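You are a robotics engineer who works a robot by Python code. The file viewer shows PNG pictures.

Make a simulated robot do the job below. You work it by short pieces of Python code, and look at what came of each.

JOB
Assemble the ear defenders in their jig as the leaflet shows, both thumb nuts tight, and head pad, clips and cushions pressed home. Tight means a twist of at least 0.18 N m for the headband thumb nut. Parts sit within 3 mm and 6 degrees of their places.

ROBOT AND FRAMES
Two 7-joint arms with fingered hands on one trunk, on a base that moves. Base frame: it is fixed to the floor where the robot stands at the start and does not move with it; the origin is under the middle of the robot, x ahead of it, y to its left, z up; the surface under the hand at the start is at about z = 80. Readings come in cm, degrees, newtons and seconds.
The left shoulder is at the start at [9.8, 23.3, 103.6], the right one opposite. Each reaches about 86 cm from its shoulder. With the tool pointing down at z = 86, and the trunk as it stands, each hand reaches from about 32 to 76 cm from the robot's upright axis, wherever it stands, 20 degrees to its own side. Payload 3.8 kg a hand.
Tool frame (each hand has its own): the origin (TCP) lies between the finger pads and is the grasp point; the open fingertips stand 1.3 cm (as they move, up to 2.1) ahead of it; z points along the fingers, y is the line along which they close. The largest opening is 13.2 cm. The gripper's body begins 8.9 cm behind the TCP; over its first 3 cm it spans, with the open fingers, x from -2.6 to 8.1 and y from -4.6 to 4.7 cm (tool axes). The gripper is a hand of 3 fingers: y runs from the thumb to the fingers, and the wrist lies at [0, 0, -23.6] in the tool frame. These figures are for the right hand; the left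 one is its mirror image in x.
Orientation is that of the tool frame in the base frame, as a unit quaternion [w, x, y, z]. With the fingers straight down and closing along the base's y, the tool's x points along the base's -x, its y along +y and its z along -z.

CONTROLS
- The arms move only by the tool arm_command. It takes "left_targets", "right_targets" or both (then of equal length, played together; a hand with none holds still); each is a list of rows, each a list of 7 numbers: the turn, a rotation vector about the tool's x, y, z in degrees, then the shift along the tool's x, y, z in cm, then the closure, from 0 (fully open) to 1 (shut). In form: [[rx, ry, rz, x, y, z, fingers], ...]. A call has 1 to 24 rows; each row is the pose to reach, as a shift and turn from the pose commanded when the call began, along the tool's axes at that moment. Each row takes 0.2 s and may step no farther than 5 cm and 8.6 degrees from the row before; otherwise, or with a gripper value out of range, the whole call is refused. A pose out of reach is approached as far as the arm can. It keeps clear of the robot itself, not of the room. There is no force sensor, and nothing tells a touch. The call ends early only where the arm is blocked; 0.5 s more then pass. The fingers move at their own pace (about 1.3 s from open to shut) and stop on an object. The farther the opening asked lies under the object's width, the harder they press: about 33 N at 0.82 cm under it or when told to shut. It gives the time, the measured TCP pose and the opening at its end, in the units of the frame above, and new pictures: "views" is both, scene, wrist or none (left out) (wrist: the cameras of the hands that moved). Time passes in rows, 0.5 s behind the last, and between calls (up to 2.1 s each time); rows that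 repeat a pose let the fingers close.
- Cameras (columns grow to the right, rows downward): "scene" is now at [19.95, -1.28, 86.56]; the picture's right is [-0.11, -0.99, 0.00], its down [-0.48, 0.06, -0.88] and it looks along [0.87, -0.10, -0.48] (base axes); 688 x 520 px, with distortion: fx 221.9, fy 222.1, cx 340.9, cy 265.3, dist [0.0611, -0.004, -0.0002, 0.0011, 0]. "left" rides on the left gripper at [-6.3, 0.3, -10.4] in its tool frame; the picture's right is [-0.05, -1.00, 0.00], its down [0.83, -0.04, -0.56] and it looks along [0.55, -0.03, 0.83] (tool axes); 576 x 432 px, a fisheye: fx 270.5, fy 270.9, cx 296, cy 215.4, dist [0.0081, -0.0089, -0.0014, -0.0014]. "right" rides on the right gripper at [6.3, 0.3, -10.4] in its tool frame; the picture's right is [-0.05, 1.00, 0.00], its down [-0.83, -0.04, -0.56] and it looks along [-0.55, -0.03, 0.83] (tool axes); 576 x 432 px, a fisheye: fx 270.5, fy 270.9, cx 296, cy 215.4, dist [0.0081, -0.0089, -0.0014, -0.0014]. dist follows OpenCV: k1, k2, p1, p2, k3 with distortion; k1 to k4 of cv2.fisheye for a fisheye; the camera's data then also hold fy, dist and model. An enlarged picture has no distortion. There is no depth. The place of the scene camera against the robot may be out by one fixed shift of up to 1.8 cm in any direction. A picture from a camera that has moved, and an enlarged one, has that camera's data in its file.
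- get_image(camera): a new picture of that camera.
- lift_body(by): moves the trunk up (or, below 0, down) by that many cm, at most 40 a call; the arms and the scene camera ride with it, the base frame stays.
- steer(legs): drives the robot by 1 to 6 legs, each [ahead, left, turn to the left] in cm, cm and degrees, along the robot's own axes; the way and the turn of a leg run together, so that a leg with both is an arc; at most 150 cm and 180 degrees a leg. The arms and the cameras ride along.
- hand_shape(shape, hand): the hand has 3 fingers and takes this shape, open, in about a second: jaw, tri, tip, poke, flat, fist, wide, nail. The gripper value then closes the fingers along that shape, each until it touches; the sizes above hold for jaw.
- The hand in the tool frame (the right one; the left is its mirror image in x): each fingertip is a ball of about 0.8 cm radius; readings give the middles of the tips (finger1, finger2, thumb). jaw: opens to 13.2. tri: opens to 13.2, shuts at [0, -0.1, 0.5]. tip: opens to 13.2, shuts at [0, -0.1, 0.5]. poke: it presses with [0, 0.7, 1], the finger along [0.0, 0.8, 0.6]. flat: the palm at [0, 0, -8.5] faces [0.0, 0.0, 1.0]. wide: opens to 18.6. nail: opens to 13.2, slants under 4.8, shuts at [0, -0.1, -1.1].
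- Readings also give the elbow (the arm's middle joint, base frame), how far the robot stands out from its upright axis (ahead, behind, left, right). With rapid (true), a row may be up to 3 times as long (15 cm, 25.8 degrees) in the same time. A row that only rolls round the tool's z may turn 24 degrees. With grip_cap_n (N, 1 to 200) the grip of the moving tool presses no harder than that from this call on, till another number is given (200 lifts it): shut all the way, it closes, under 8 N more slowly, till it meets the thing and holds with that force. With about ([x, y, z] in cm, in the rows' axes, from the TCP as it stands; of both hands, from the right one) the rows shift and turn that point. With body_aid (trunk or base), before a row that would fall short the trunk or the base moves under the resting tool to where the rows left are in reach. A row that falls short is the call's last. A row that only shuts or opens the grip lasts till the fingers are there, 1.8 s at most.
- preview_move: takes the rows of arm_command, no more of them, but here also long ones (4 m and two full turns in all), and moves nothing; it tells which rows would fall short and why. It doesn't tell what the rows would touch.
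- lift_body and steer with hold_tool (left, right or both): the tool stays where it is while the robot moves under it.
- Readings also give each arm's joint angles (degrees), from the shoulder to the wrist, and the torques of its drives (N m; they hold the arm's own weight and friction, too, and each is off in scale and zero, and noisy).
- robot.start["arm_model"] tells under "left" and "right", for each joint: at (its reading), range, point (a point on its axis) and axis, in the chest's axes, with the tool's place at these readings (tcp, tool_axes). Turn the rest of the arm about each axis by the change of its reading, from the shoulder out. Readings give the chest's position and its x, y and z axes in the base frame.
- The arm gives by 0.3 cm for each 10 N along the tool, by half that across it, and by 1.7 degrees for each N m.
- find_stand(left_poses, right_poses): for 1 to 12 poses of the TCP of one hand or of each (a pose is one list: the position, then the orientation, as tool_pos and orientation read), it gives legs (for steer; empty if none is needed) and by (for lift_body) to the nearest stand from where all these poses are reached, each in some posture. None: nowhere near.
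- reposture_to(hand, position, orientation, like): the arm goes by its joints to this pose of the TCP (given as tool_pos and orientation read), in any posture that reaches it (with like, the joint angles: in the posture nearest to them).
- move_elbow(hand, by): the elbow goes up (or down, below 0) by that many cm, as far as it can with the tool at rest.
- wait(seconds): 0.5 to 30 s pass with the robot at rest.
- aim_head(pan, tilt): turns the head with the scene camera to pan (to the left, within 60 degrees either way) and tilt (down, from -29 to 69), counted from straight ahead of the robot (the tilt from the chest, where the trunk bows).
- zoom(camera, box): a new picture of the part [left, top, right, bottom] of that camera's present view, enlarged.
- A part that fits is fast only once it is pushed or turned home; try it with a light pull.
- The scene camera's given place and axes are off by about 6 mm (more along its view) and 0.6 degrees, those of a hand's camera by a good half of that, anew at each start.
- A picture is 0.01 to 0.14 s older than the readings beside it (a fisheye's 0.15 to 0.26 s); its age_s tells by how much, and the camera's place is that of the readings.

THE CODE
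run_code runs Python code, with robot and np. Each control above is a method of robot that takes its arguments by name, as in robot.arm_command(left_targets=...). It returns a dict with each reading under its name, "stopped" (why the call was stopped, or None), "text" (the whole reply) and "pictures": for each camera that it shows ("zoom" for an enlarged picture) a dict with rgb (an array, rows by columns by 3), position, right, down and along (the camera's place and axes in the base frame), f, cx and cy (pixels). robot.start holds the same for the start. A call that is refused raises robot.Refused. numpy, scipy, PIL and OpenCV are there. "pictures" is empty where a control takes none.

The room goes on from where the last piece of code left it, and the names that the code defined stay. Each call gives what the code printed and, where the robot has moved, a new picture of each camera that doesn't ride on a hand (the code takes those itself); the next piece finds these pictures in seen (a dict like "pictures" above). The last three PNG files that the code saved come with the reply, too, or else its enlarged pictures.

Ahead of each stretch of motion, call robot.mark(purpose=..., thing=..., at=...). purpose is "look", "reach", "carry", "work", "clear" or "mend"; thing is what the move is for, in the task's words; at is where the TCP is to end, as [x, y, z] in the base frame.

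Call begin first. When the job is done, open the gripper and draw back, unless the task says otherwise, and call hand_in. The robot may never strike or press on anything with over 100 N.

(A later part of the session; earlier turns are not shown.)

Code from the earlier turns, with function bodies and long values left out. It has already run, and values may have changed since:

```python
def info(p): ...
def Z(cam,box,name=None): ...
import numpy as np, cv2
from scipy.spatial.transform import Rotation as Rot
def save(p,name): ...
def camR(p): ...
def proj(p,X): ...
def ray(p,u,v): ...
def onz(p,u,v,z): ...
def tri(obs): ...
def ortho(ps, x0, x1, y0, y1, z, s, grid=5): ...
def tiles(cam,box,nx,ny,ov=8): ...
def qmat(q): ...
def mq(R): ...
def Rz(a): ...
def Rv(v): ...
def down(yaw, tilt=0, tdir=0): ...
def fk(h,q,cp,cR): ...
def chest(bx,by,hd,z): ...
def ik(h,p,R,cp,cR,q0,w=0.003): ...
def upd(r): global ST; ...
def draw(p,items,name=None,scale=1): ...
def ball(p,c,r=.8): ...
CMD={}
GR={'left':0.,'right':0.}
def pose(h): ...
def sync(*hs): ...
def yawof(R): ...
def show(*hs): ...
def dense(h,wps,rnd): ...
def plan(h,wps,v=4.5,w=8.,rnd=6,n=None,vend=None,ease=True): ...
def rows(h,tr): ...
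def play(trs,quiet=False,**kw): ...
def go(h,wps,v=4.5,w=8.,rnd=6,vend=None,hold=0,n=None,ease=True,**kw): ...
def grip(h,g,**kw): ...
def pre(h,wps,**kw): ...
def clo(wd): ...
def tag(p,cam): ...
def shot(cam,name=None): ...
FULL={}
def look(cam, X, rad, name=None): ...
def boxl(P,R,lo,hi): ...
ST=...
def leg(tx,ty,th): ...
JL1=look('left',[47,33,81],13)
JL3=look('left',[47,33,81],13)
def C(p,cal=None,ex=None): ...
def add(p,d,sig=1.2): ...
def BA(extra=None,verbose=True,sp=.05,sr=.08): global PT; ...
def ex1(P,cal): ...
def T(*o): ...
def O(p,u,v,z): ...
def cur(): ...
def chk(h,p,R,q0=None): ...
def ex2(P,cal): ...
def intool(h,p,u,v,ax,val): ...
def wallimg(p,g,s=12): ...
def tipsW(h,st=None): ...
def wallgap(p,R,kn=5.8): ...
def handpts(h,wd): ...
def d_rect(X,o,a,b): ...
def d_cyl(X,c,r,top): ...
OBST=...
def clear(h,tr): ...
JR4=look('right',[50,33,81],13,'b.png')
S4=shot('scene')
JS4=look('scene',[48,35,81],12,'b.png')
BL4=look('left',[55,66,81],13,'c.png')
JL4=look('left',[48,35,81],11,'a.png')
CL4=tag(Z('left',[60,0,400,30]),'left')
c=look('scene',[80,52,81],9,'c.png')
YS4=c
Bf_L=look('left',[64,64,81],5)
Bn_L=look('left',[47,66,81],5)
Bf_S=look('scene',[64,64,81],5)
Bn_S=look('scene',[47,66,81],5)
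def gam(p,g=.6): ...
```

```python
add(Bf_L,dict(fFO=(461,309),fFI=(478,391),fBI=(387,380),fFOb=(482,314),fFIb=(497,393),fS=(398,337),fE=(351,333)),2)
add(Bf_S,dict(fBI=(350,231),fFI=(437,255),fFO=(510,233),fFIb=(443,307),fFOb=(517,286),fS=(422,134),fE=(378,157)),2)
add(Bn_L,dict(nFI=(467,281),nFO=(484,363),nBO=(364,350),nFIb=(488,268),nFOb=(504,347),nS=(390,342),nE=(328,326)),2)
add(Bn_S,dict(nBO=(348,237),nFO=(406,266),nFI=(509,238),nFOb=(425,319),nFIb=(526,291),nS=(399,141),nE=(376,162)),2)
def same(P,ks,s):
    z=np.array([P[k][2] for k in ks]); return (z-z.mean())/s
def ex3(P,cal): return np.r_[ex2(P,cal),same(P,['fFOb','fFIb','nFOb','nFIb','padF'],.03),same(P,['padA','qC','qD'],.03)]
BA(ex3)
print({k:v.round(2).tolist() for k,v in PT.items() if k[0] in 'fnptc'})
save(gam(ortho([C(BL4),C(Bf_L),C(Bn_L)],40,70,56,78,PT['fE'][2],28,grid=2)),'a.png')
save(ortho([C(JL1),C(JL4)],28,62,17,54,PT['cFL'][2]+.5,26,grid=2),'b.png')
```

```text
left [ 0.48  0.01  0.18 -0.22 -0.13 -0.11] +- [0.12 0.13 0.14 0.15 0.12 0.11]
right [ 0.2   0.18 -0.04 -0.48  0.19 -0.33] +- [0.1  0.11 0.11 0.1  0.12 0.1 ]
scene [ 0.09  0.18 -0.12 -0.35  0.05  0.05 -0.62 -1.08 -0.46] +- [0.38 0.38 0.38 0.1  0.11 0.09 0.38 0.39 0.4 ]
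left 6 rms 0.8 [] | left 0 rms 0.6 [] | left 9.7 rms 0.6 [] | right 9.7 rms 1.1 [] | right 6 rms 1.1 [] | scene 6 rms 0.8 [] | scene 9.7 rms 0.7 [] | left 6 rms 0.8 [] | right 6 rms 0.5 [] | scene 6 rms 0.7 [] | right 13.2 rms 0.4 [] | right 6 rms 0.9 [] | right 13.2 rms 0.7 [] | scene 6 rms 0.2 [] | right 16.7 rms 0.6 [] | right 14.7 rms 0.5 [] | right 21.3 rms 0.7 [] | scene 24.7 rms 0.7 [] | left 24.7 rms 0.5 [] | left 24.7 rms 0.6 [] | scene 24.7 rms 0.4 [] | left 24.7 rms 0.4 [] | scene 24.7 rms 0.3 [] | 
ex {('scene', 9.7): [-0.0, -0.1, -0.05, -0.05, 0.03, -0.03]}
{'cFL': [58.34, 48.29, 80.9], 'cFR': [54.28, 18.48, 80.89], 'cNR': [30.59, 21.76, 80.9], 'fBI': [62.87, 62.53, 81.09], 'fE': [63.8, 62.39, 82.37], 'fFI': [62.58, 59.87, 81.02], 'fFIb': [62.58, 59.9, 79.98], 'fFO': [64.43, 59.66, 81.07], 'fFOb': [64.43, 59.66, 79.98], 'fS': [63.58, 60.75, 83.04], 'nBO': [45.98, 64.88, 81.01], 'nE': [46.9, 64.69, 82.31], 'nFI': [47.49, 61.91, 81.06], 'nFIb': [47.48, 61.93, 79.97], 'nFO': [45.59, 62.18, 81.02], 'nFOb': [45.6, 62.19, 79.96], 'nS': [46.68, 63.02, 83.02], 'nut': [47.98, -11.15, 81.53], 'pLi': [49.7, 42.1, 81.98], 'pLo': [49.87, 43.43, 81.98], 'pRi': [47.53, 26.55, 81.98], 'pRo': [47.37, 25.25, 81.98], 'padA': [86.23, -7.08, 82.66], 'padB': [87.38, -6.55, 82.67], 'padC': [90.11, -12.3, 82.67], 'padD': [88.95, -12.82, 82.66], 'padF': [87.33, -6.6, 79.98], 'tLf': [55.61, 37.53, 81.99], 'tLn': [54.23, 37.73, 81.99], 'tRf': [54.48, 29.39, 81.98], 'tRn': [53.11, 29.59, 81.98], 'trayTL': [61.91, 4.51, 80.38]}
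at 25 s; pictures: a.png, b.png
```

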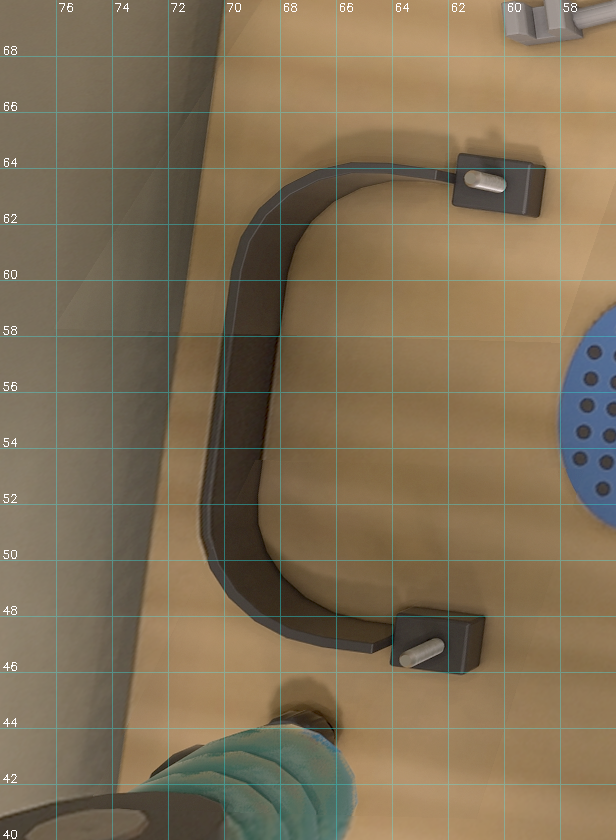

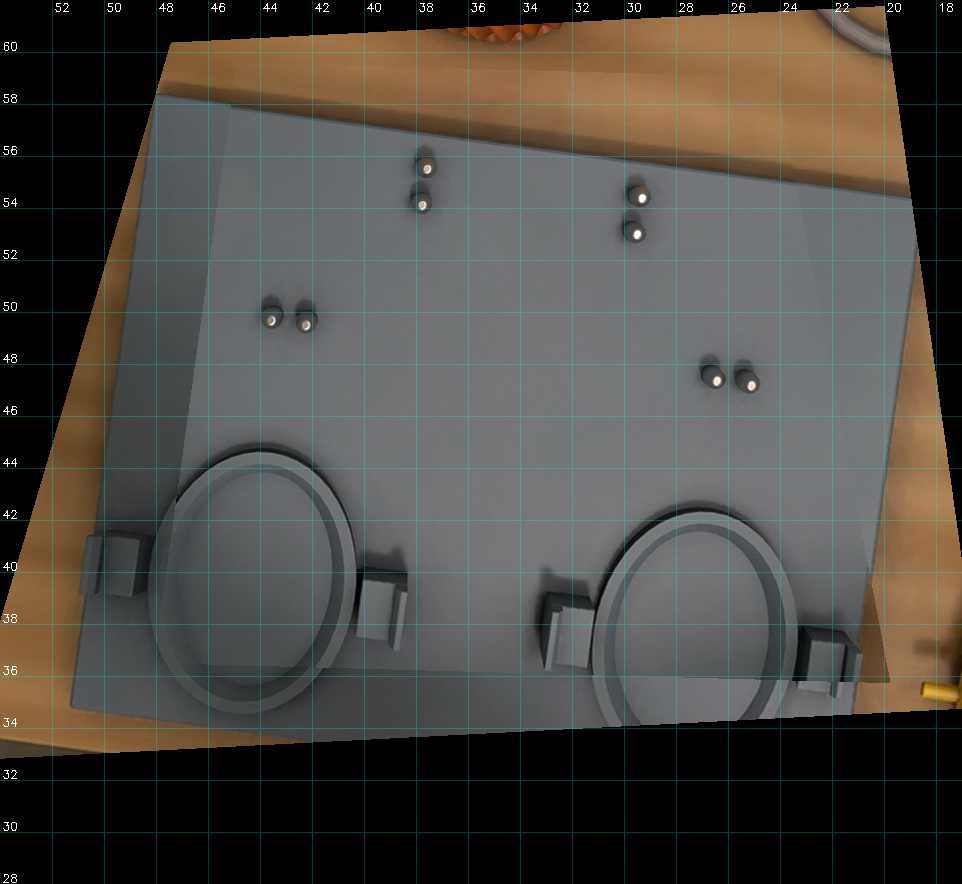

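```python
def frame(o,hd):
    M=np.eye(4); M[:3,:3]=Rz(hd); M[:3,3]=o; return M
def ap(M,X): return np.asarray(X,float)@M[:3,:3].T+M[:3,3]
def inv(M): return np.linalg.inv(M)
def PM(p,R):
    M=np.eye(4); M[:3,:3]=R; M[:3,3]=p; return M
# jig frame: x away from the robot, y left, origin under the middle between the studs, on the jig top
def jigfit():
    side=np.mean([PT[k] for k in['pLi','pLo','pRi','pRo']],0); top=np.mean([PT[k] for k in['tLf','tLn','tRf','tRn']],0)
    d=(PT['pLi']+PT['pLo']-PT['pRi']-PT['pRo'])*17+(PT['tLf']+PT['tLn']-PT['tRf']-PT['tRn'])*8; hd=np.degrees(np.arctan2(d[1],d[0]))-90
    o=top-Rz(hd)@[8.35,0,0]; o[2]=80.95; return frame(o,hd),hd
JIG,JH=jigfit(); print(JIG[:3,3],JH,{k:ap(inv(JIG),PT[k]).round(2).tolist() for k in['pLi','pLo','pRi','pRo','tLf','tLn','tRf','tRn']})
d=PT['nS']-PT['fS']; BH=np.degrees(np.arctan2(d[1],d[0]))-90; o=(PT['nS']+PT['fS'])/2; o[2]=80; BAND=frame(o,BH); print(o,BH)
def bandline(z,off=0,Rr=4.8,Wd=8.5,Tp=8.35):
    t=np.radians(np.linspace(0,90,12)); h=[[1.5,Wd+off,z]]+[[Tp-Rr+(Rr+off)*np.sin(a),Wd-Rr+(Rr+off)*np.cos(a),z] for a in t]
    h=np.array(h); return np.vstack([h,(h*[1,-1,1])[::-1]])
def circ(c,r,z,b=None):
    t=np.linspace(0,2*np.pi,49); return np.stack([c[0]+r*np.cos(t),c[1]+(b or r)*np.sin(t),np.full(49,z)],1)
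def bandmodel():
    L=[bandline(2.37,.15),bandline(2.37,-.15),bandline(0,-.15)]
    for s in(1,-1):
        L+=[circ([0,8.52*s],.27,3.0),np.array([[0,8.52*s,1.05],[0,8.52*s,3.05]])]+boxl(np.zeros(3),np.eye(3),[-1,8.52*s-.94,0],[1.7,8.52*s+.94,1.06])
    return L
def ov(p,L,M=None,name=None,col=(255,255,0),g=.7,extra=[]):
    q=dict(C(p)); q['rgb']=gam(p,g); return draw(q,[((ap(M,l) if M is not None else l),col) for l in L]+extra,name)
save(np.hstack([ov(Bf_L,bandmodel(),BAND),ov(BL4,bandmodel(),BAND)]),'a.png')
th=25; gl=np.array([8.35-4.8+4.8*np.sin(np.radians(th)),-(3.7+4.8*np.cos(np.radians(th))),1.85])
gB=ap(BAND,gl); pB=ap(JIG,gl); print(gB,pB)
for yaw,tl in[(BH+th-180,0),(BH+th,15)]:
    R1_=down(yaw,tl,BH+th); R2_=Rz(JH-BH)@R1_
    q=chk('left',gB,R1_,[100,60,-60,70,-70,90,np.clip(yaw-60,-170,170)]); chk('left',pB,R2_,q); clear('left',[(gB,R1_,clo(2.4))])
```

```text
[46.08497777 34.70061121 80.95      ] -7.870956505809573 {'pLi': [2.56, 7.83, 1.03], 'pLo': [2.56, 9.17, 1.03], 'pRi': [2.55, -7.88, 1.03], 'pRo': [2.57, -9.19, 1.03], 'tLf': [9.05, 4.1, 1.04], 'tLn': [7.66, 4.11, 1.04], 'tRf': [9.04, -4.11, 1.03], 'tRn': [7.66, -4.1, 1.03]}
[55.12720545 61.88109795 80.        ] 82.35487690907541
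[63.84808029 66.33909357 81.85      ] [50.5085652 25.9622328 82.8      ]
ik [  80.   88.  -69.   72.  -81.   76. -155.] err 0.00 elb [ 35.  67. 112.] sh-wr 53.5
ik [  96.   59.  -73.  120.  -96.   85. -166.] err 0.00 elb [ 46.  55. 109.] sh-wr 36.0
1 rows; clear {'lwall': (2.3, 0, [4.2, 2.4, -17.0])}
ik [ 86.  84. -74.  76. -95.  84.  36.] err 0.00 elb [ 37.  66. 112.] sh-wr 52.6
ik [  98.   57.  -78.  130. -111.   90.   28.] err 0.00 elb [ 47.  54. 110.] sh-wr 31.7
1 rows; clear {'lwall': (1.0, 0, [-8.1, -2.7, -8.9])}
at 25 s; pictures: a.png
```

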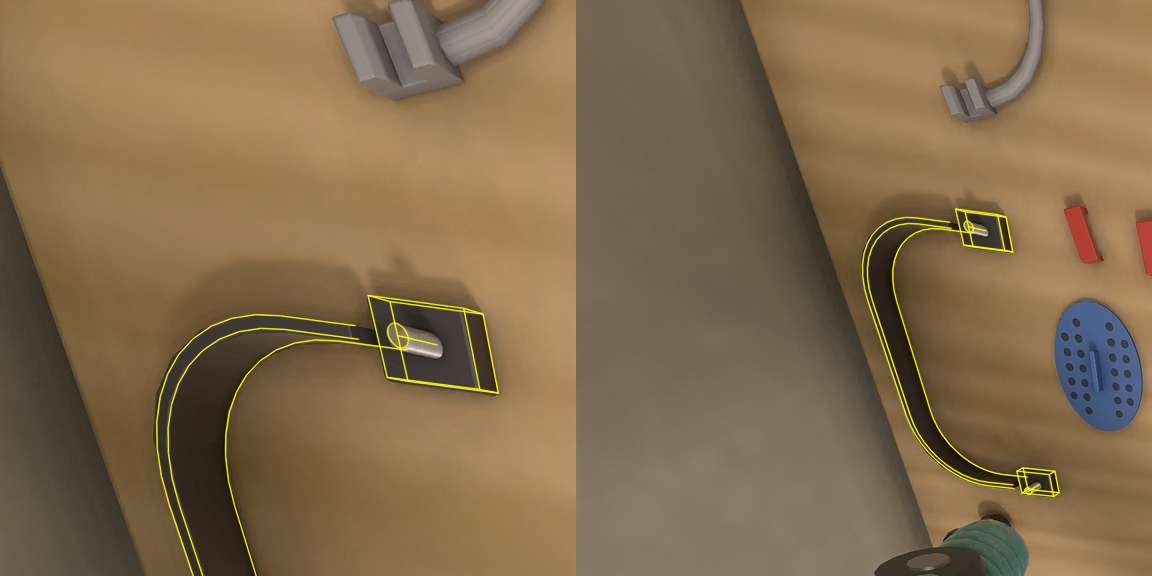

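```python
def armclear(h,tr,q0=None):
    q=np.array(q0 if q0 is not None else ST[h+'_joint angles']); res={}; worst=0; Q=[]; E=[]
    for i,(p,R,g) in enumerate(tr):
        q,e,pts=ik(h,p,R,*cur(),q); worst=max(worst,e); Q.append(q); E.append(pts[3])
        X=np.array([pts[1]+(pts[3]-pts[1])*t for t in(.5,.75,1)]+[pts[3]+(pts[5]-pts[3])*t for t in(.25,.5,.75)]); rad=np.array([6.5,6.5,7,6,5.5,5])
        for k,f in OBST.items():
            d=f(X)-rad
            if k not in res or d.min()<res[k][0]: res[k]=(round(float(d.min()),1),i,int(d.argmin()))
    Q=np.array(Q); print('arm',{k:v for k,v in res.items() if v[0]<6},'ikerr %.2f'%worst,'q end',q.round(0),'q6/7 range',Q[:,5:].min(0).round(0),Q[:,5:].max(0).round(0),'elb',E[-1].round(0)); return q
def test(h,W,**kw):
    tr=plan(h,W,**kw); clear(h,tr); armclear(h,tr); return tr
th=30; gl=np.array([8.35-4.8+4.8*np.sin(np.radians(th)),-(3.7+4.8*np.cos(np.radians(th))),1.8])
gB=ap(BAND,gl); RB=down(BH+th-180,3,BH+th)
tr=test('left',[(gB+[-1,-4,11],RB,clo(2.6)),(gB+[0,-.1,3],RB),(gB,RB)])
print(GR, robot.preview_move(left_targets=rows('left',tr))['text'])
```

```text
13 rows; clear {'lwall': (2.4, 12, [2.1, 5.6, -5.0])}
arm {'lwall': (2.9, 9, 2)} ikerr 0.00 q end [  83.   88.  -73.   73.  -82.   77. -148.] q6/7 range [  77. -148.] [114. -38.] elb [ 35.  67. 113.]
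{'left': 0.0, 'right': 1.0} every row is in reach
left fingertips at the last pose, as now bent (base frame): [[71.2, 68.4, 81.2], [70.2, 70.6, 81.3], [56.9, 63.8, 81.3]]
at 25 s; pictures: scene
```

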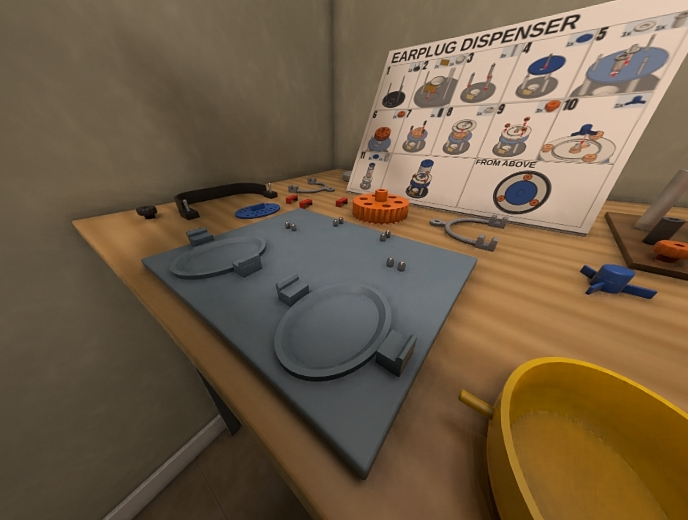

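```python
robot.mark(purpose='reach',thing='headband',at=gB.round(1).tolist())
go('left',[(gB+[-1,-3,8],RB,clo(2.6))])
BL5=look('left',[63,64,81],5); a=shot('left','a.png'); save(ov(BL5,bandmodel(),BAND),'b.png')
c=tag(Z('left',[0,100,30,330]),'left'); save(c,'c.png')
```

```text
left [62.78 63.73 89.75] yaw -67.7 z [-0.011  0.048 -0.999] w 2.75 | off [ 0.07 -0.   -0.05] [-0.01 -0.51 -0.1 ]
   q [93.6, 93.0, -74.6, 81.4, -80.7, 84.8, -142.4] tq [9.34, 7.17, 7.28, -1.42, -0.22, -0.11, -0.12] elb [33.91, 67.59, 116.2]
   t 27.1 base [7.69, 17.17, -4.7] chest [11.16, 16.86, 110.48] out [57.2, 28.0, 59.2, 50.0] stopped None
at 27 s; pictures: scene, a.png, b.png, c.png
```

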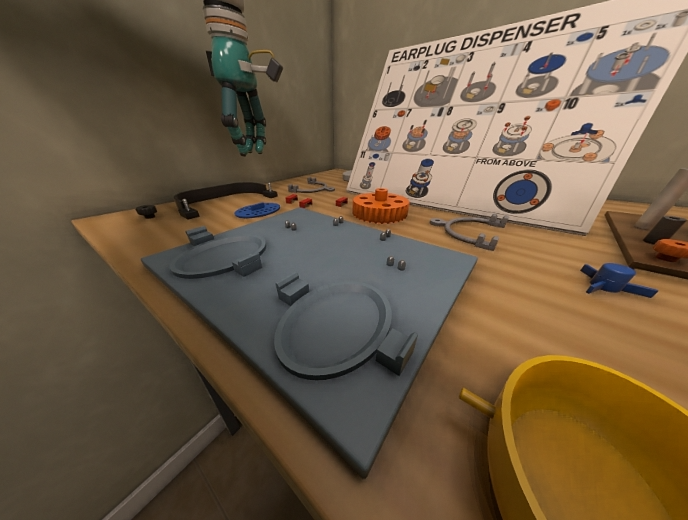

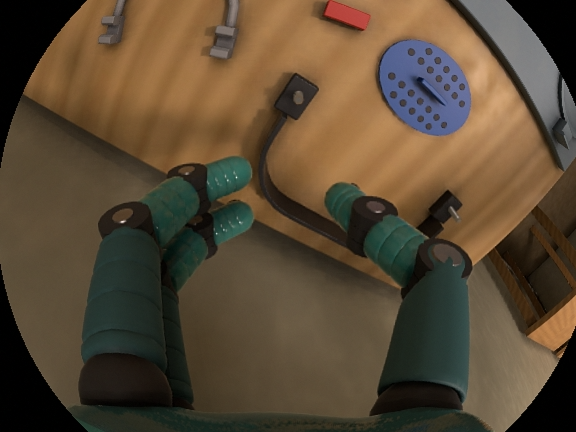

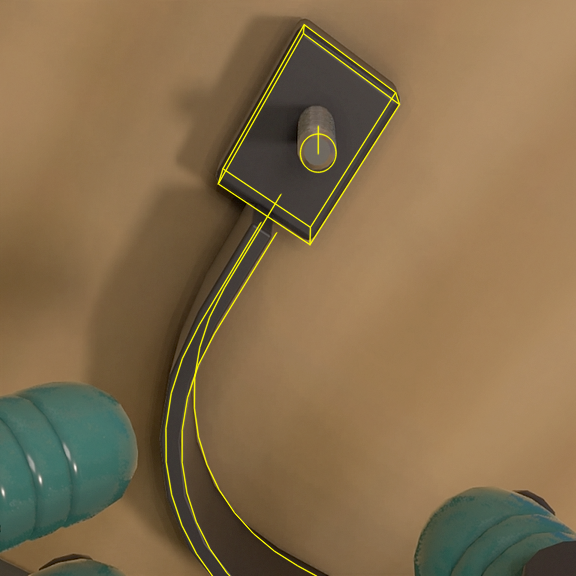

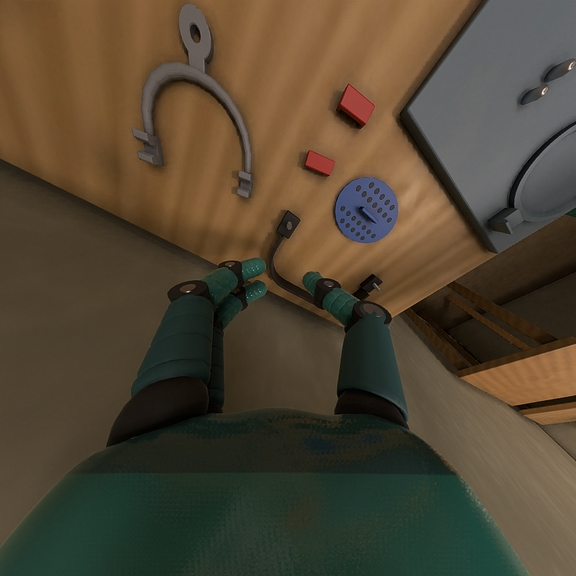

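```python
add(BL5,dict(fS=(319,153),fFO=(304,25),fFI=(398,101),fBI=(310,241),fE=(262,231)),2.5)
go('left',[(gB+[0,-.1,3],RB),(gB,RB)],v=3,rnd=2)
BL6=look('left',gB,5); ov(BL6,bandmodel(),BAND,'a.png',extra=[(ball(C(BL6),t),(255,0,0)) for t in tipsW('left')])
```

```text
left [63.86 66.68 81.76] yaw -67.6 z [-0.02   0.042 -0.999] w 2.57 | off [ 0.15 -0.05 -0.04] [-0.36 -0.    0.08]
   q [88.5, 88.3, -80.7, 72.7, -79.4, 74.6, -148.6] tq [9.21, 7.95, 6.93, -1.59, -0.2, -0.1, -0.05] elb [35.7, 66.85, 113.52]
   t 28.5 base [7.69, 17.17, -4.7] chest [11.4, 16.81, 110.4] out [58.1, 28.0, 59.8, 50.0] stopped None
at 29 s; pictures: scene, a.png
```

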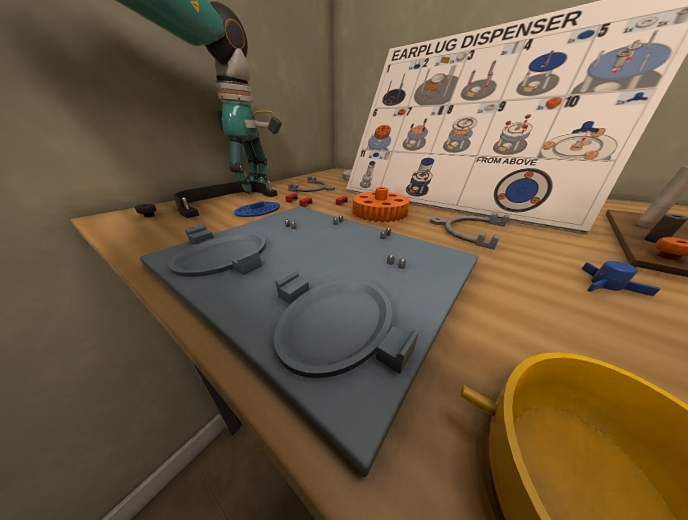

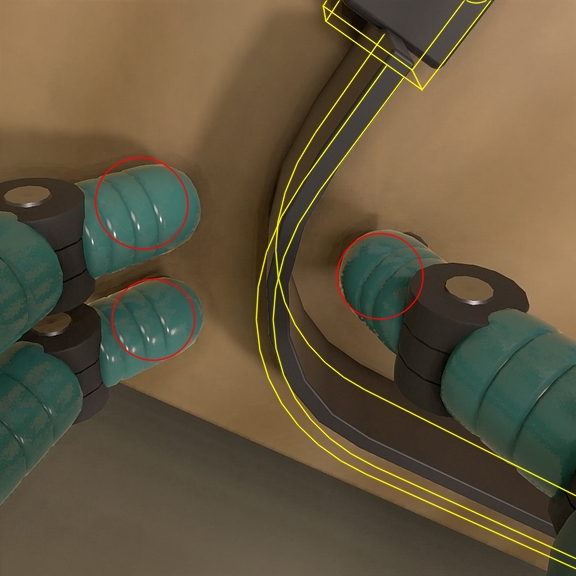

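```python
FULL.clear()
BL6b=look('left',gB,5); print(BL6['position'],BL6b['position'],BL6['along'],BL6b['along'],BL6['age_s'],BL6b['age_s'])
s=look('scene',[56,65,81],10)
ov(BL6b,bandmodel(),BAND,'a.png'); ov(s,bandmodel(),BAND,'b.png')
```

```text
[66.69 60.51 91.74] [66.69 60.51 91.74] [-0.2532  0.5358 -0.8054] [-0.2532  0.5358 -0.8054] 0.221 0.221
at 29 s; pictures: a.png, b.png
```

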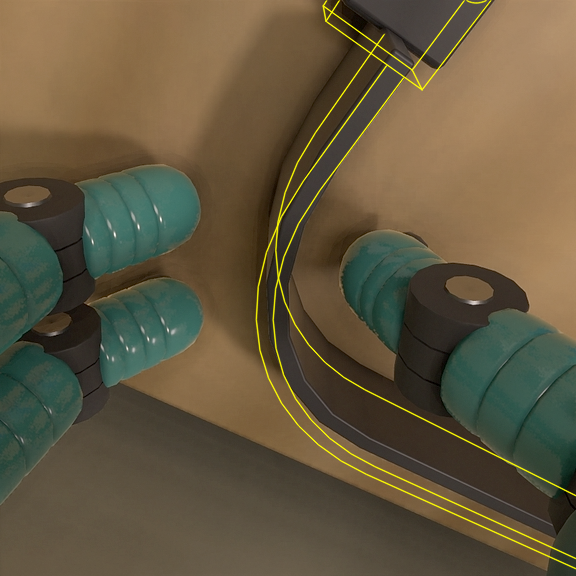

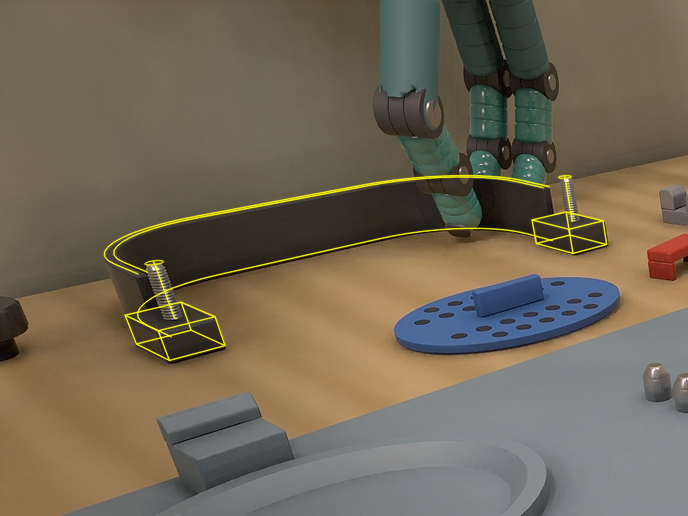

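```python
def recam(p,h,P,R):
    # same picture, camera placed from another tool pose
    p0,R0_=np.array(p['st'][h+'_tool_pos']),qmat(p['st'][h+'_orientation']); D=R@R0_.T
    q=dict(p); q['position']=P+D@(np.array(p['position'])-p0)
    for k in('right','down','along'): q[k]=D@np.array(p[k])
    return q
for p in [BL5,BL6,JL4,JL3,JL1]:
    p0,R0_=np.array(p['st']['left_tool_pos']),qmat(p['st']['left_orientation']); print((R0_.T@(np.array(p['position'])-p0)).round(2),(R0_.T@np.array(p['along'])).round(4))
Pf,Rf,_=fk('left',ST['left_joint angles'],*cur()); print(Pf,pose('left')[0],CMD['left'][0])
BL6c=look('left',[60,64,81],9)
save(np.hstack([ov(recam(BL6,'left',*CMD['left']),bandmodel(),BAND),ov(BL6c,bandmodel(),BAND)]),'a.png')
```

```text
[ -6.27   0.37 -10.37] [ 0.5516 -0.0319  0.8334]
[ -6.31   0.24 -10.29] [ 0.5537 -0.0277  0.8322]
[ -6.29   0.34 -10.3 ] [ 0.5525 -0.031   0.833 ]
[ -6.21   0.19 -10.44] [ 0.5534 -0.026   0.8326]
[ -6.34   0.2  -10.42] [ 0.5543 -0.028   0.832 ]
[64.00095863 66.66905718 81.79447485] [63.86 66.68 81.76] [63.70585781 66.7329477  81.8       ]
at 29 s; pictures: a.png
```

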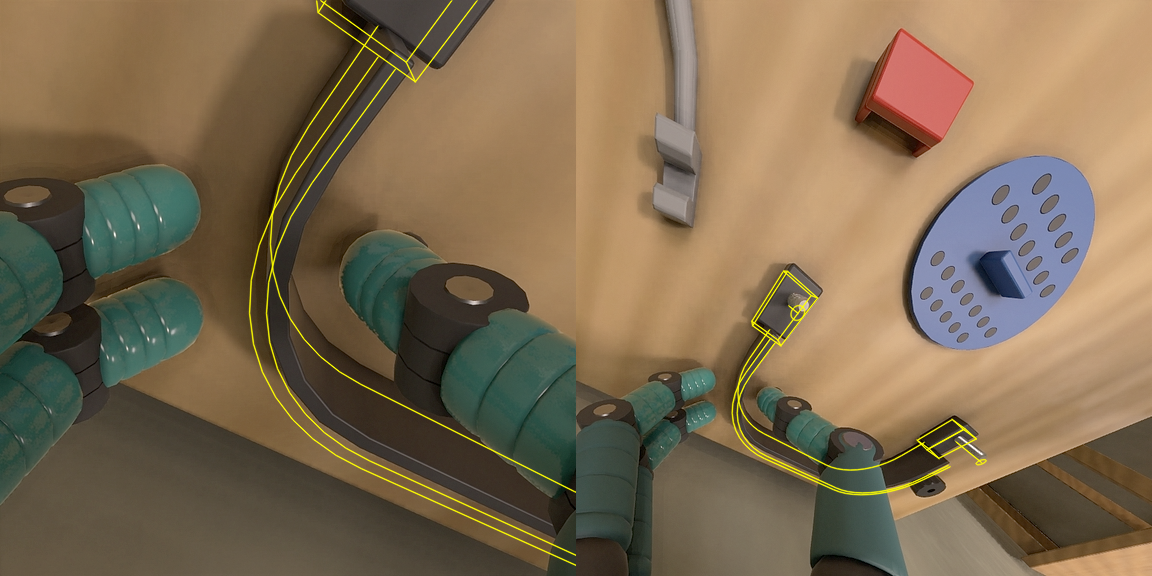

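```python
grip('left',1.0); print(ST['left_fingertips'])
BL7=look('left',[60,64,81],9); BS7=look('scene',[56,65,81],10)
save(ov(BL7,bandmodel(),BAND),'a.png'); ov(BS7,bandmodel(),BAND,'b.png')
```

```text
left [63.85 66.67 81.77] yaw -67.6 z [-0.02   0.042 -0.999] w 0.04 | off [ 0.14 -0.06 -0.03] [-0.36 -0.    0.08]
   q [88.5, 88.3, -80.6, 72.8, -79.4, 74.5, -148.6] tq [9.16, 8.03, 7.35, -1.41, -0.14, -0.09, -0.18] elb [35.7, 66.85, 113.52]
   t 30.0 base [7.69, 17.17, -4.7] chest [11.39, 16.81, 110.4] out [57.2, 28.0, 59.8, 50.0] stopped None
[[-1.19, 0.58, 0.4], [1.24, 0.74, 0.49], [0.0, -0.67, 0.35]]
at 30 s; pictures: scene, a.png, b.png
```

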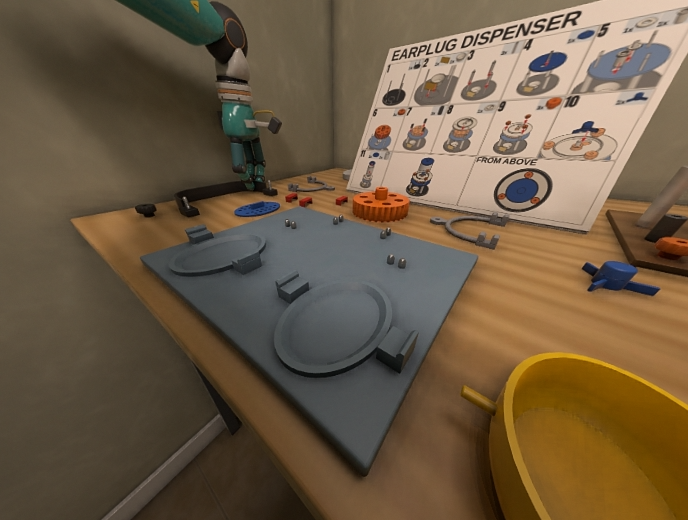

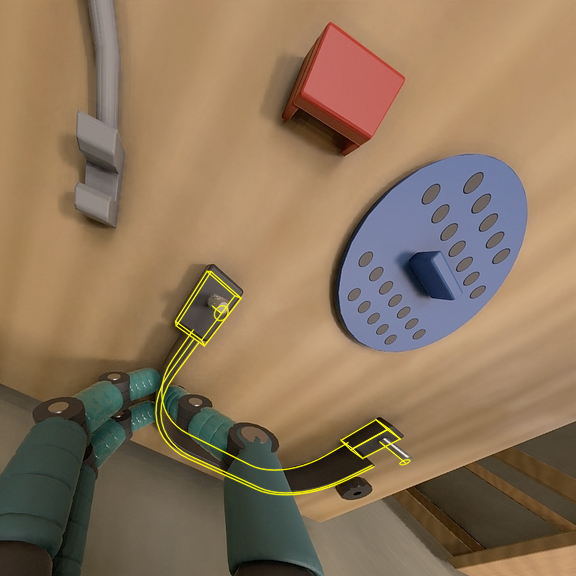

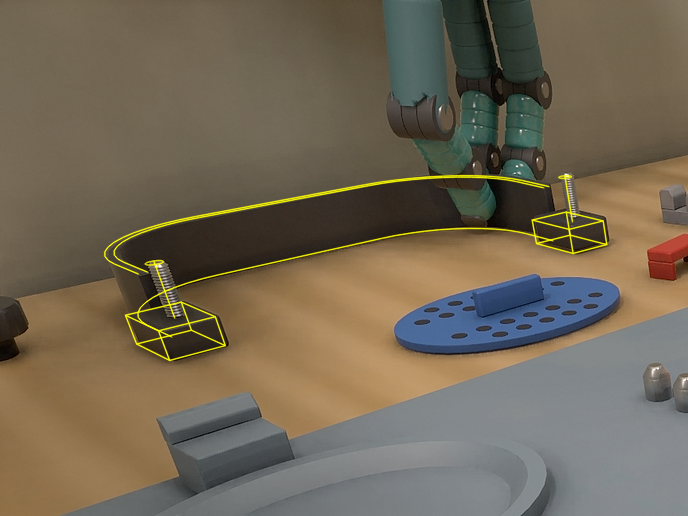

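```python
def toolM(h,cmd=False): return PM(*(CMD[h] if cmd else pose(h)))
BinT=inv(toolM('left',True))@BAND
Tg=JIG@inv(BinT); pg,Rg=Tg[:3,3],Tg[:3,:3]; print(pg,yawof(Rg))
p0,Rr=CMD['left']
W=[(p0+[0,-.6,5],Rr),(pg+[1,3,6],Rg),(pg+[0,0,1.9],Rg)]
tr=test('left',W,rnd=4)
robot.mark(purpose='carry',thing='headband',at=pg.round(1).tolist())
play({'left':tr})
BL8=look('left',[50,32,82],9); BS8=look('scene',[50,35,82],11)
Bnow=toolM('left',True)@BinT
def pinsL(): return [circ(PT[k],.15,PT[k][2]) for k in['pLi','pLo','pRi','pRo','tLf','tLn','tRf','tRn']]
ov(BL8,bandmodel(),Bnow,'a.png',extra=[(l,(255,0,0)) for l in pinsL()]); ov(BS8,bandmodel(),Bnow,'b.png',extra=[(l,(255,0,0)) for l in pinsL()])
```

```text
[50.90297685 26.10290179 82.75      ] -157.87095650580954
15 rows; clear {'lwall': (2.7, 0, [2.8, 4.7, -8.9])}
arm {'lwall': (2.8, 2, 2)} ikerr 0.00 q end [ 103.   61.  -78.  123.  -94.   84. -158.] q6/7 range [  78. -164.] [  85. -147.] elb [ 46.  55. 112.]
left [50.99 25.93 84.54] yaw -158.1 z [ 0.052  0.014 -0.999] w 0.04 | off [ 0.09 -0.17 -0.11] [-0.31 -0.21 -0.22]
   q [101.7, 60.6, -77.0, 122.1, -95.0, 83.8, -158.8] tq [11.3, 4.52, 7.49, -0.16, -0.2, -0.09, -0.15] elb [46.26, 54.86, 111.84]
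   t 33.5 base [7.69, 17.17, -4.7] chest [11.24, 16.83, 110.57] out [46.3, 28.0, 47.6, 50.0] stopped None
at 34 s; pictures: scene, a.png, b.png
```

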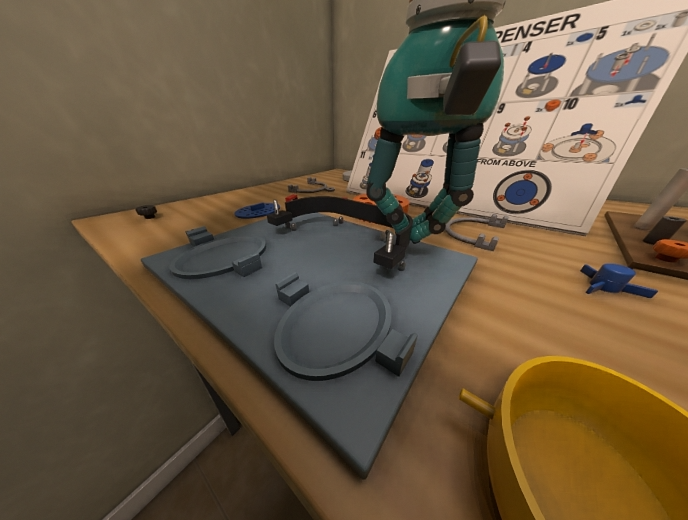

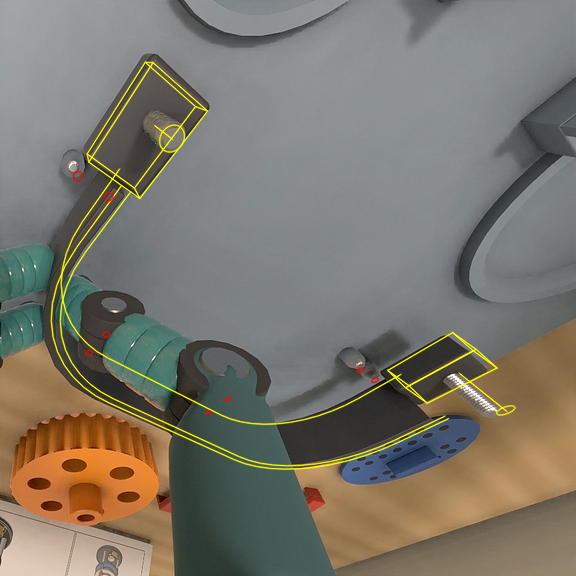

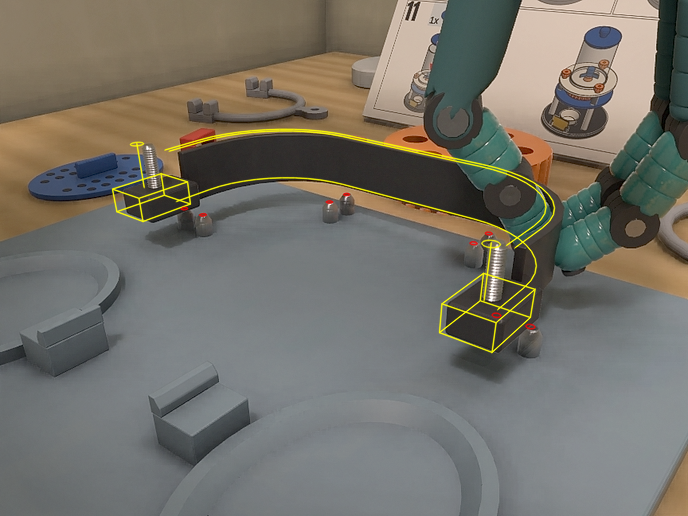

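```python
r1=look('left',ap(JIG,[1,-8.5,2.5]),3); r2=look('left',ap(JIG,[1,8.5,2.5]),3.5); s1=look('scene',ap(JIG,[1.5,-8.5,2.5]),3.5); s2=look('scene',ap(JIG,[1,8.5,2.5]),3.5)
save(np.hstack([gam(r1),gam(r2)]),'a.png'); save(np.hstack([gam(s1),gam(s2)]),'b.png')
```

```text
at 34 s; pictures: a.png, b.png
```

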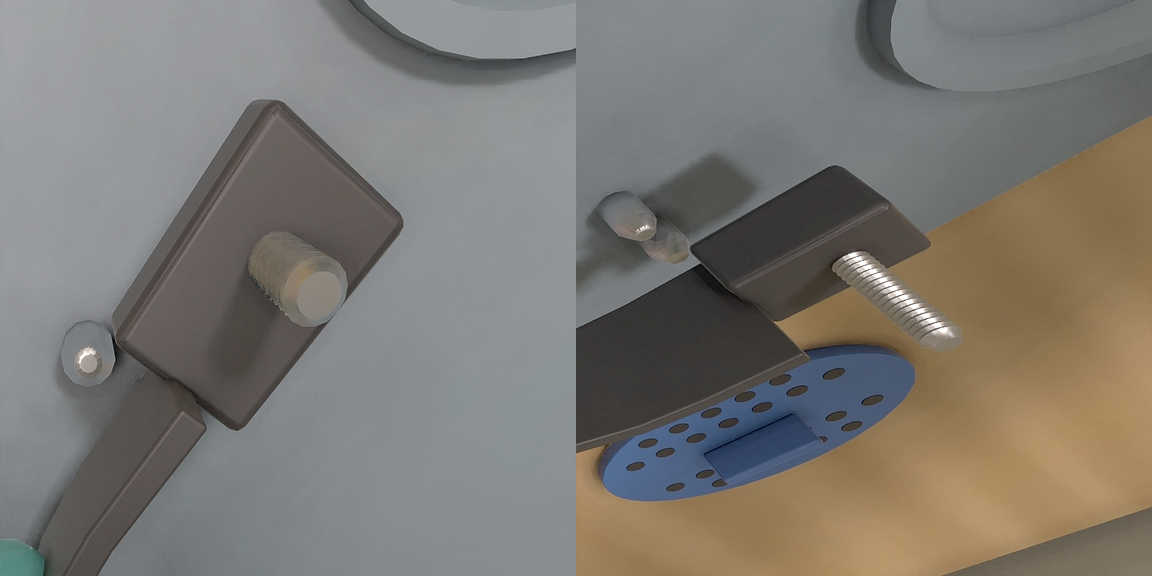

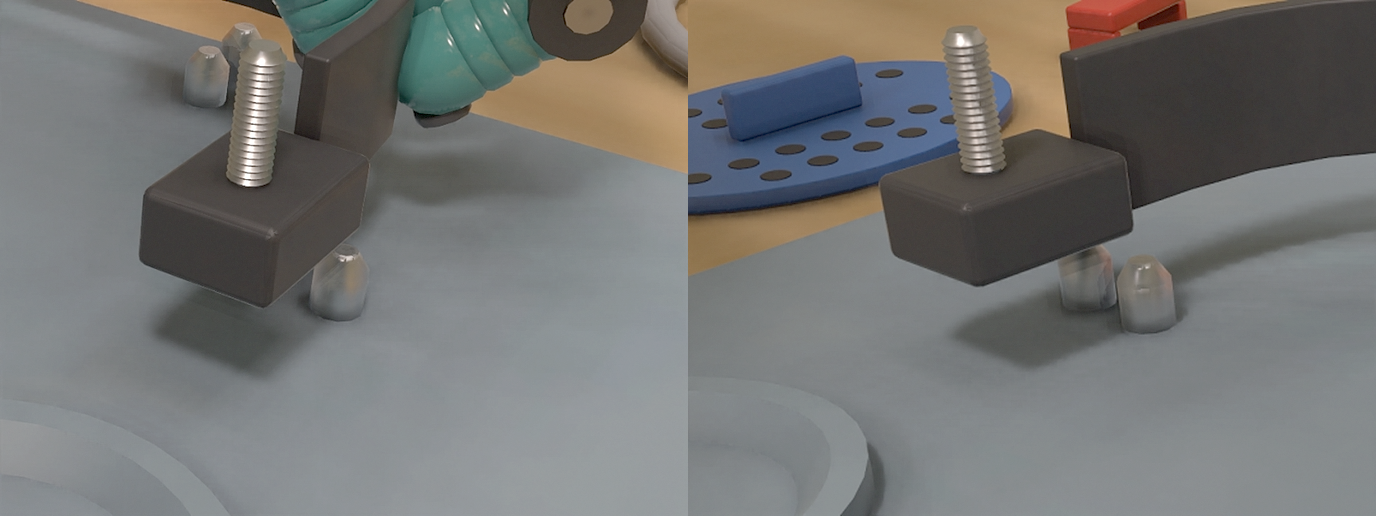

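```python
add(r1,dict(pRo=(89,363),hRS=(319,294),hRFO=(279,104),hRFI=(402,222),hRBO=(122,343)),3)
add(r2,dict(pLi=(67,231),hLS=(371,341),hLFI=(311,205),hLFO=(354,242),hLBI=(152,289),hLFIb=(260,166),hLBIb=(116,246)),3)
add(s1,dict(tRn=(209,49),tRf=(243,27),pRo=(347,251),hRS=(266,45),hRFO=(272,235),hRFI=(146,192),hRBO=(368,158)),3)
add(s2,dict(pLi=(453,260),hLS=(274,31),hLFO=(193,178),hLFI=(278,210),hLBI=(437,153),hLFIb=(290,287),hLBIb=(444,232)),3)
from scipy import ndimage as ndi
def holes(p):
    im=np.asarray(p['rgb']).astype(float); bl=(im[...,2]>im[...,0]*1.25+4)&(im[...,2]>im[...,1]*1.12)
    bl=ndi.binary_opening(bl); lab,n_=ndi.label(ndi.binary_fill_holes(bl)&~bl); out=[]
    for i in range(1,n_+1):
        m=lab==i
        if m.sum()>12:
            v,u=ndi.center_of_mass(m); X=onz(C(p),u,v,80.35)
            if np.hypot(X[0]-55,X[1]-55.3)<5: out.append((u,v,X,m.sum()))
    return out
ref=holes(BL4); print(len(ref))
for p in [BL4,BL7,r2,Bf_S,s2,JL1]:
    hs=holes(p)
    if not hs: continue
    D=np.array([[h[2]-q[2] for q in ref] for h in hs]); j=np.linalg.norm(D,axis=2).argmin(1); dd=D[np.arange(len(hs)),j]; md=np.median(dd,0)
    j=np.linalg.norm(D-md,axis=2).argmin(1); dd=D[np.arange(len(hs)),j]; ok=np.linalg.norm(dd-np.median(dd,0),axis=1)<.12
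    print(p['cam'],len(hs),ok.sum(),np.median(dd,0).round(2))
    add(p,{'g%d'%j[i]:hs[i][:2] for i in range(len(hs)) if ok[i] and j[i]%3==0},1.5)
def ex4(P,cal): return np.r_[ex3(P,cal),same(P,[k for k in P if k[0]=='g'],.01)]
BA(ex4,sp=.08,sr=.12)
JIG,JH=jigfit(); print(JIG[:3,3],JH)
print({k:ap(inv(JIG),v).round(2).tolist() for k,v in PT.items() if k[0] in 'h' or k in('pLi','pRo','tRn','cFL','fFOb')})
```

```text
24
left 24 24 [0. 0. 0.]
left 26 24 [-0.14 -0.38  0.  ]
left 16 13 [-0.29 -0.79  0.  ]
scene 19 18 [-0.17 -0.36  0.  ]
scene 12 11 [-0.17 -0.35  0.  ]
left [ 0.43 -0.06  0.22 -0.48  0.05  0.01] +- [0.06 0.11 0.14 0.14 0.1  0.1 ]
right [ 0.17  0.22 -0.1  -0.38  0.12 -0.36] +- [0.1  0.11 0.13 0.13 0.13 0.11]
scene [ 0.07  0.15 -0.14 -0.58  0.19  0.08 -0.66 -0.99 -0.25] +- [0.38 0.38 0.38 0.11 0.11 0.1  0.39 0.39 0.4 ]
left 6 rms 0.7 [] | left 0 rms 0.7 [] | left 9.7 rms 0.6 [] | right 9.7 rms 1.1 [] | right 6 rms 1.1 [] | scene 6 rms 0.8 [] | scene 9.7 rms 0.7 [] | left 6 rms 0.7 [] | right 6 rms 0.5 [] | scene 6 rms 0.7 [] | right 13.2 rms 0.4 [] | right 6 rms 0.9 [] | right 13.2 rms 0.7 [] | scene 6 rms 0.2 [] | right 16.7 rms 0.6 [] | right 14.7 rms 0.5 [] | right 21.3 rms 0.6 [] | scene 24.7 rms 0.7 [] | left 24.7 rms 0.6 [] | left 24.7 rms 0.7 [] | scene 24.7 rms 0.5 [] | left 24.7 rms 0.4 [] | scene 24.7 rms 0.3 [] | left 27.1 rms 0.5 [] | left 33.5 rms 1.5 ['pRo'] | left 33.5 rms 1.2 [] | scene 33.5 rms 0.7 [] | scene 33.5 rms 1.0 [] | left 24.7 rms 0.2 [] | left 30.0 rms 0.3 [] | 
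ex {('left', 27.1): [-0.07, -0.16, -0.03, -0.08, 0.04, 0.03], ('left', 33.5): [0.07, -0.0, -0.08, 0.25, -0.19, 0.14], ('scene', 9.7): [-0.02, -0.18, -0.09, -0.01, 0.0, 0.01]}
[45.95612323 34.60179047 80.95      ] -7.8656511537877805
{'cFL': [10.26, 15.05, 0.1], 'fFOb': [14.76, 27.09, -0.91], 'hLBI': [2.16, 7.5, 3.06], 'hLBIb': [2.07, 7.46, 1.96], 'hLFI': [-0.55, 7.55, 3.04], 'hLFIb': [-0.57, 7.55, 1.97], 'hLFO': [-0.55, 9.34, 3.05], 'hLS': [0.47, 8.44, 4.98], 'hRBO': [1.83, -9.43, 3.2], 'hRFI': [-0.83, -7.55, 3.18], 'hRFO': [-0.87, -9.39, 3.21], 'hRS': [0.19, -8.49, 5.19], 'pLi': [2.58, 7.81, 1.19], 'pRo': [2.59, -9.16, 1.19], 'tRn': [7.66, -4.08, 1.19]}
at 34 s; pictures: none, as the robot has not moved
```

```python
def rigid(A,B):
    A=np.array(A,float);B=np.array(B,float); a=A.mean(0); b=B.mean(0); R=Rot.align_vectors(B-b,A-a)[0].as_matrix(); M=PM(b-R@a,R); return M,np.linalg.norm(ap(M,A)-B,axis=1).round(2)
bm=dict(hLBI=[1.66,7.57,1.06],hLBIb=[1.66,7.57,0],hLFI=[-1,7.57,1.06],hLFIb=[-1,7.57,0],hLFO=[-1,9.4,1.06],hLS=[0,8.48,3.03],hRBO=[1.66,-9.4,1.06],hRFI=[-1,-7.57,1.06],hRFO=[-1,-9.4,1.06],hRS=[0,-8.48,3.03])
Bnow,e=rigid(list(bm.values()),[PT[k] for k in bm]); print(e)
JIG[2,3]=81.05
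def rel(M,F=None):
    D=inv(JIG if F is None else F)@M; return D[:3,3].round(2),np.degrees(Rot.from_matrix(D[:3,:3]).as_rotvec()).round(2)
print(rel(Bnow))
ov(BL8,bandmodel(),Bnow,'a.png',extra=[(l,(255,0,0)) for l in pinsL()]); ov(BS8,bandmodel(),Bnow,'b.png',extra=[(l,(255,0,0)) for l in pinsL()])
```

```text
[0.06 0.05 0.01 0.02 0.05 0.03 0.04 0.04 0.03 0.03]
(array([ 0.31, -0.05,  1.96]), array([-0.57,  0.38, -1.  ]))
at 34 s; pictures: a.png, b.png
```

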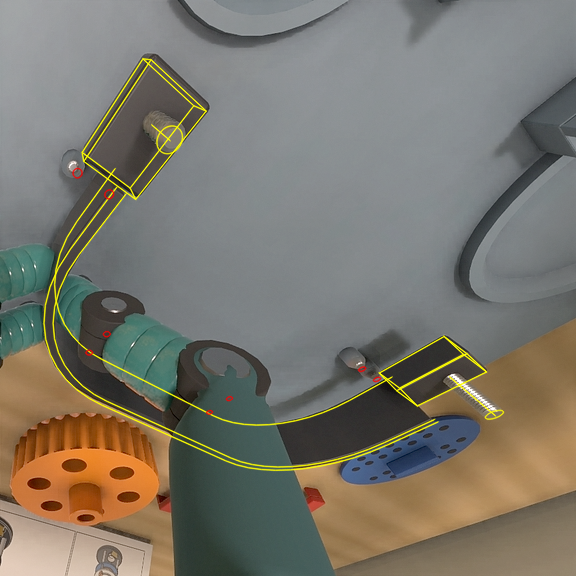

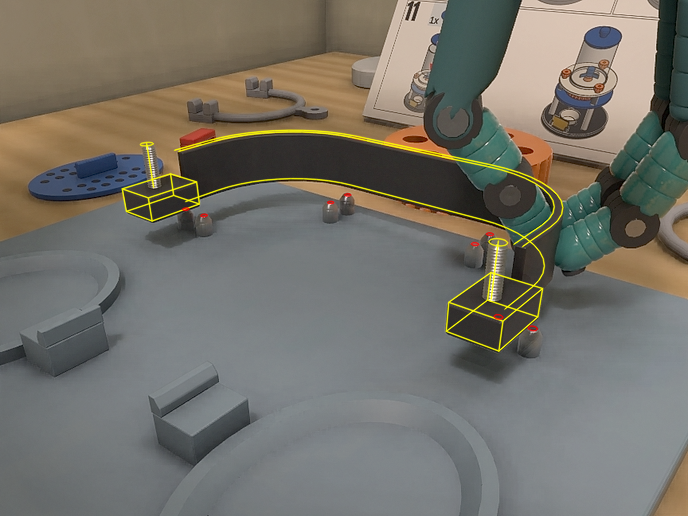

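```python
def place(h,Mnow,Mgoal):
    Tn=Mgoal@inv(Mnow)@toolM(h,True); return Tn[:3,3],Tn[:3,:3]
pg,Rg=place('left',Bnow,JIG); BinT=inv(toolM('left',True))@Bnow
up=np.array([0,0,1.])
go('left',[(pg+up*1.4,Rg),(pg+up*0.02,Rg)],v=.5,rnd=.2,ease=False)
BL9=look('left',[50,32,82],9); BS9=look('scene',[50,35,82],11)
ov(BL9,bandmodel(),JIG,'a.png',extra=[(l,(255,0,0)) for l in pinsL()]); ov(BS9,bandmodel(),JIG,'b.png',extra=[(l,(255,0,0)) for l in pinsL()])
```

```text
left [50.97 26.2  82.76] yaw -157.0 z [ 0.06   0.025 -0.998] w 0.0 | off [ 0.23 -0.06  0.08] [-0.28 -0.24 -0.15]
   q [100.0, 59.8, -78.4, 122.3, -98.1, 83.1, -156.9] tq [10.16, 3.63, 6.88, -0.17, 0.08, -0.28, -0.17] elb [46.17, 55.16, 110.77]
   t 34.9 base [7.7, 17.17, -4.7] chest [11.23, 16.83, 110.58] out [46.3, 28.0, 47.5, 50.0] stopped None
at 35 s; pictures: scene, a.png, b.png
```

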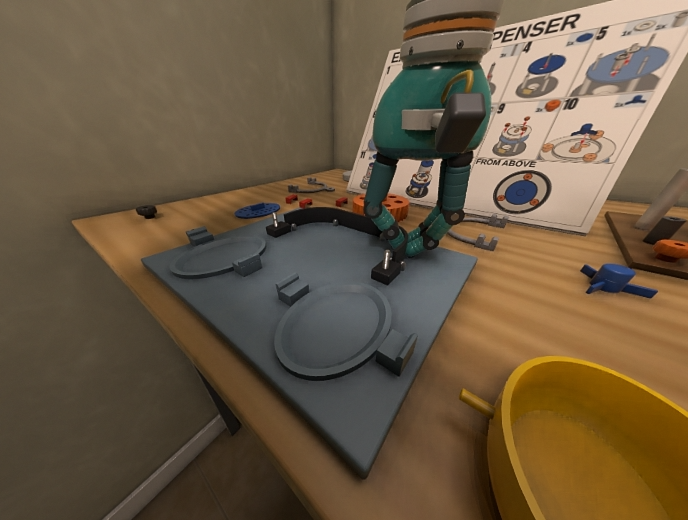

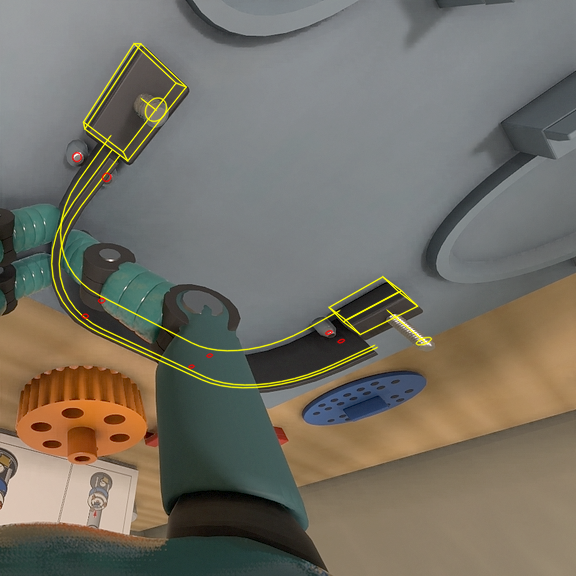

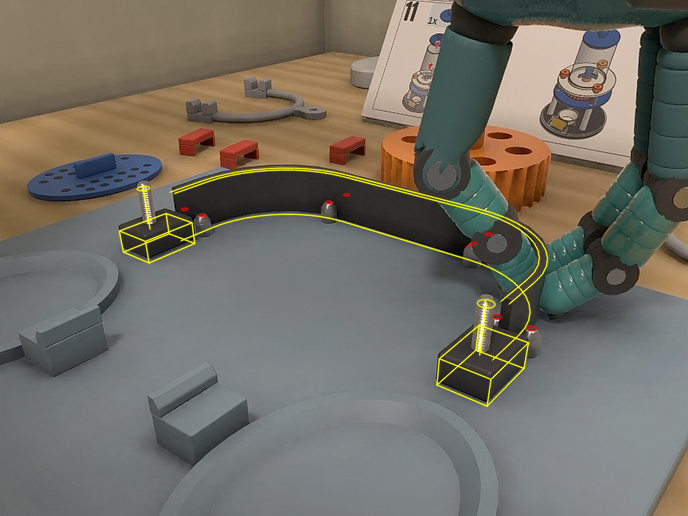

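```python
print('yoke1 eye',T((CL4,344,159),(YS4,263,280)),O(CL4,344,159,80.55))
Y2R=look('right',[65,21,80.5],7); Y2S=look('scene',[65,21,80.5],7)
PADi=look('right',pose('right')[0],4.5)
save(np.hstack([gam(Y2R,.8),gam(PADi,.8)]),'a.png'); save(gam(Y2S,.8),'b.png')
save(ortho([C(CL4),C(BL7)],60,86,42,66,80.5,26,grid=2),'c.png')
```

```text
yoke1 eye (array([75.24, 52.06, 80.52]), [0.14, 0.14]) [75.16 52.17 80.55]
at 35 s; pictures: a.png, b.png, c.png
```

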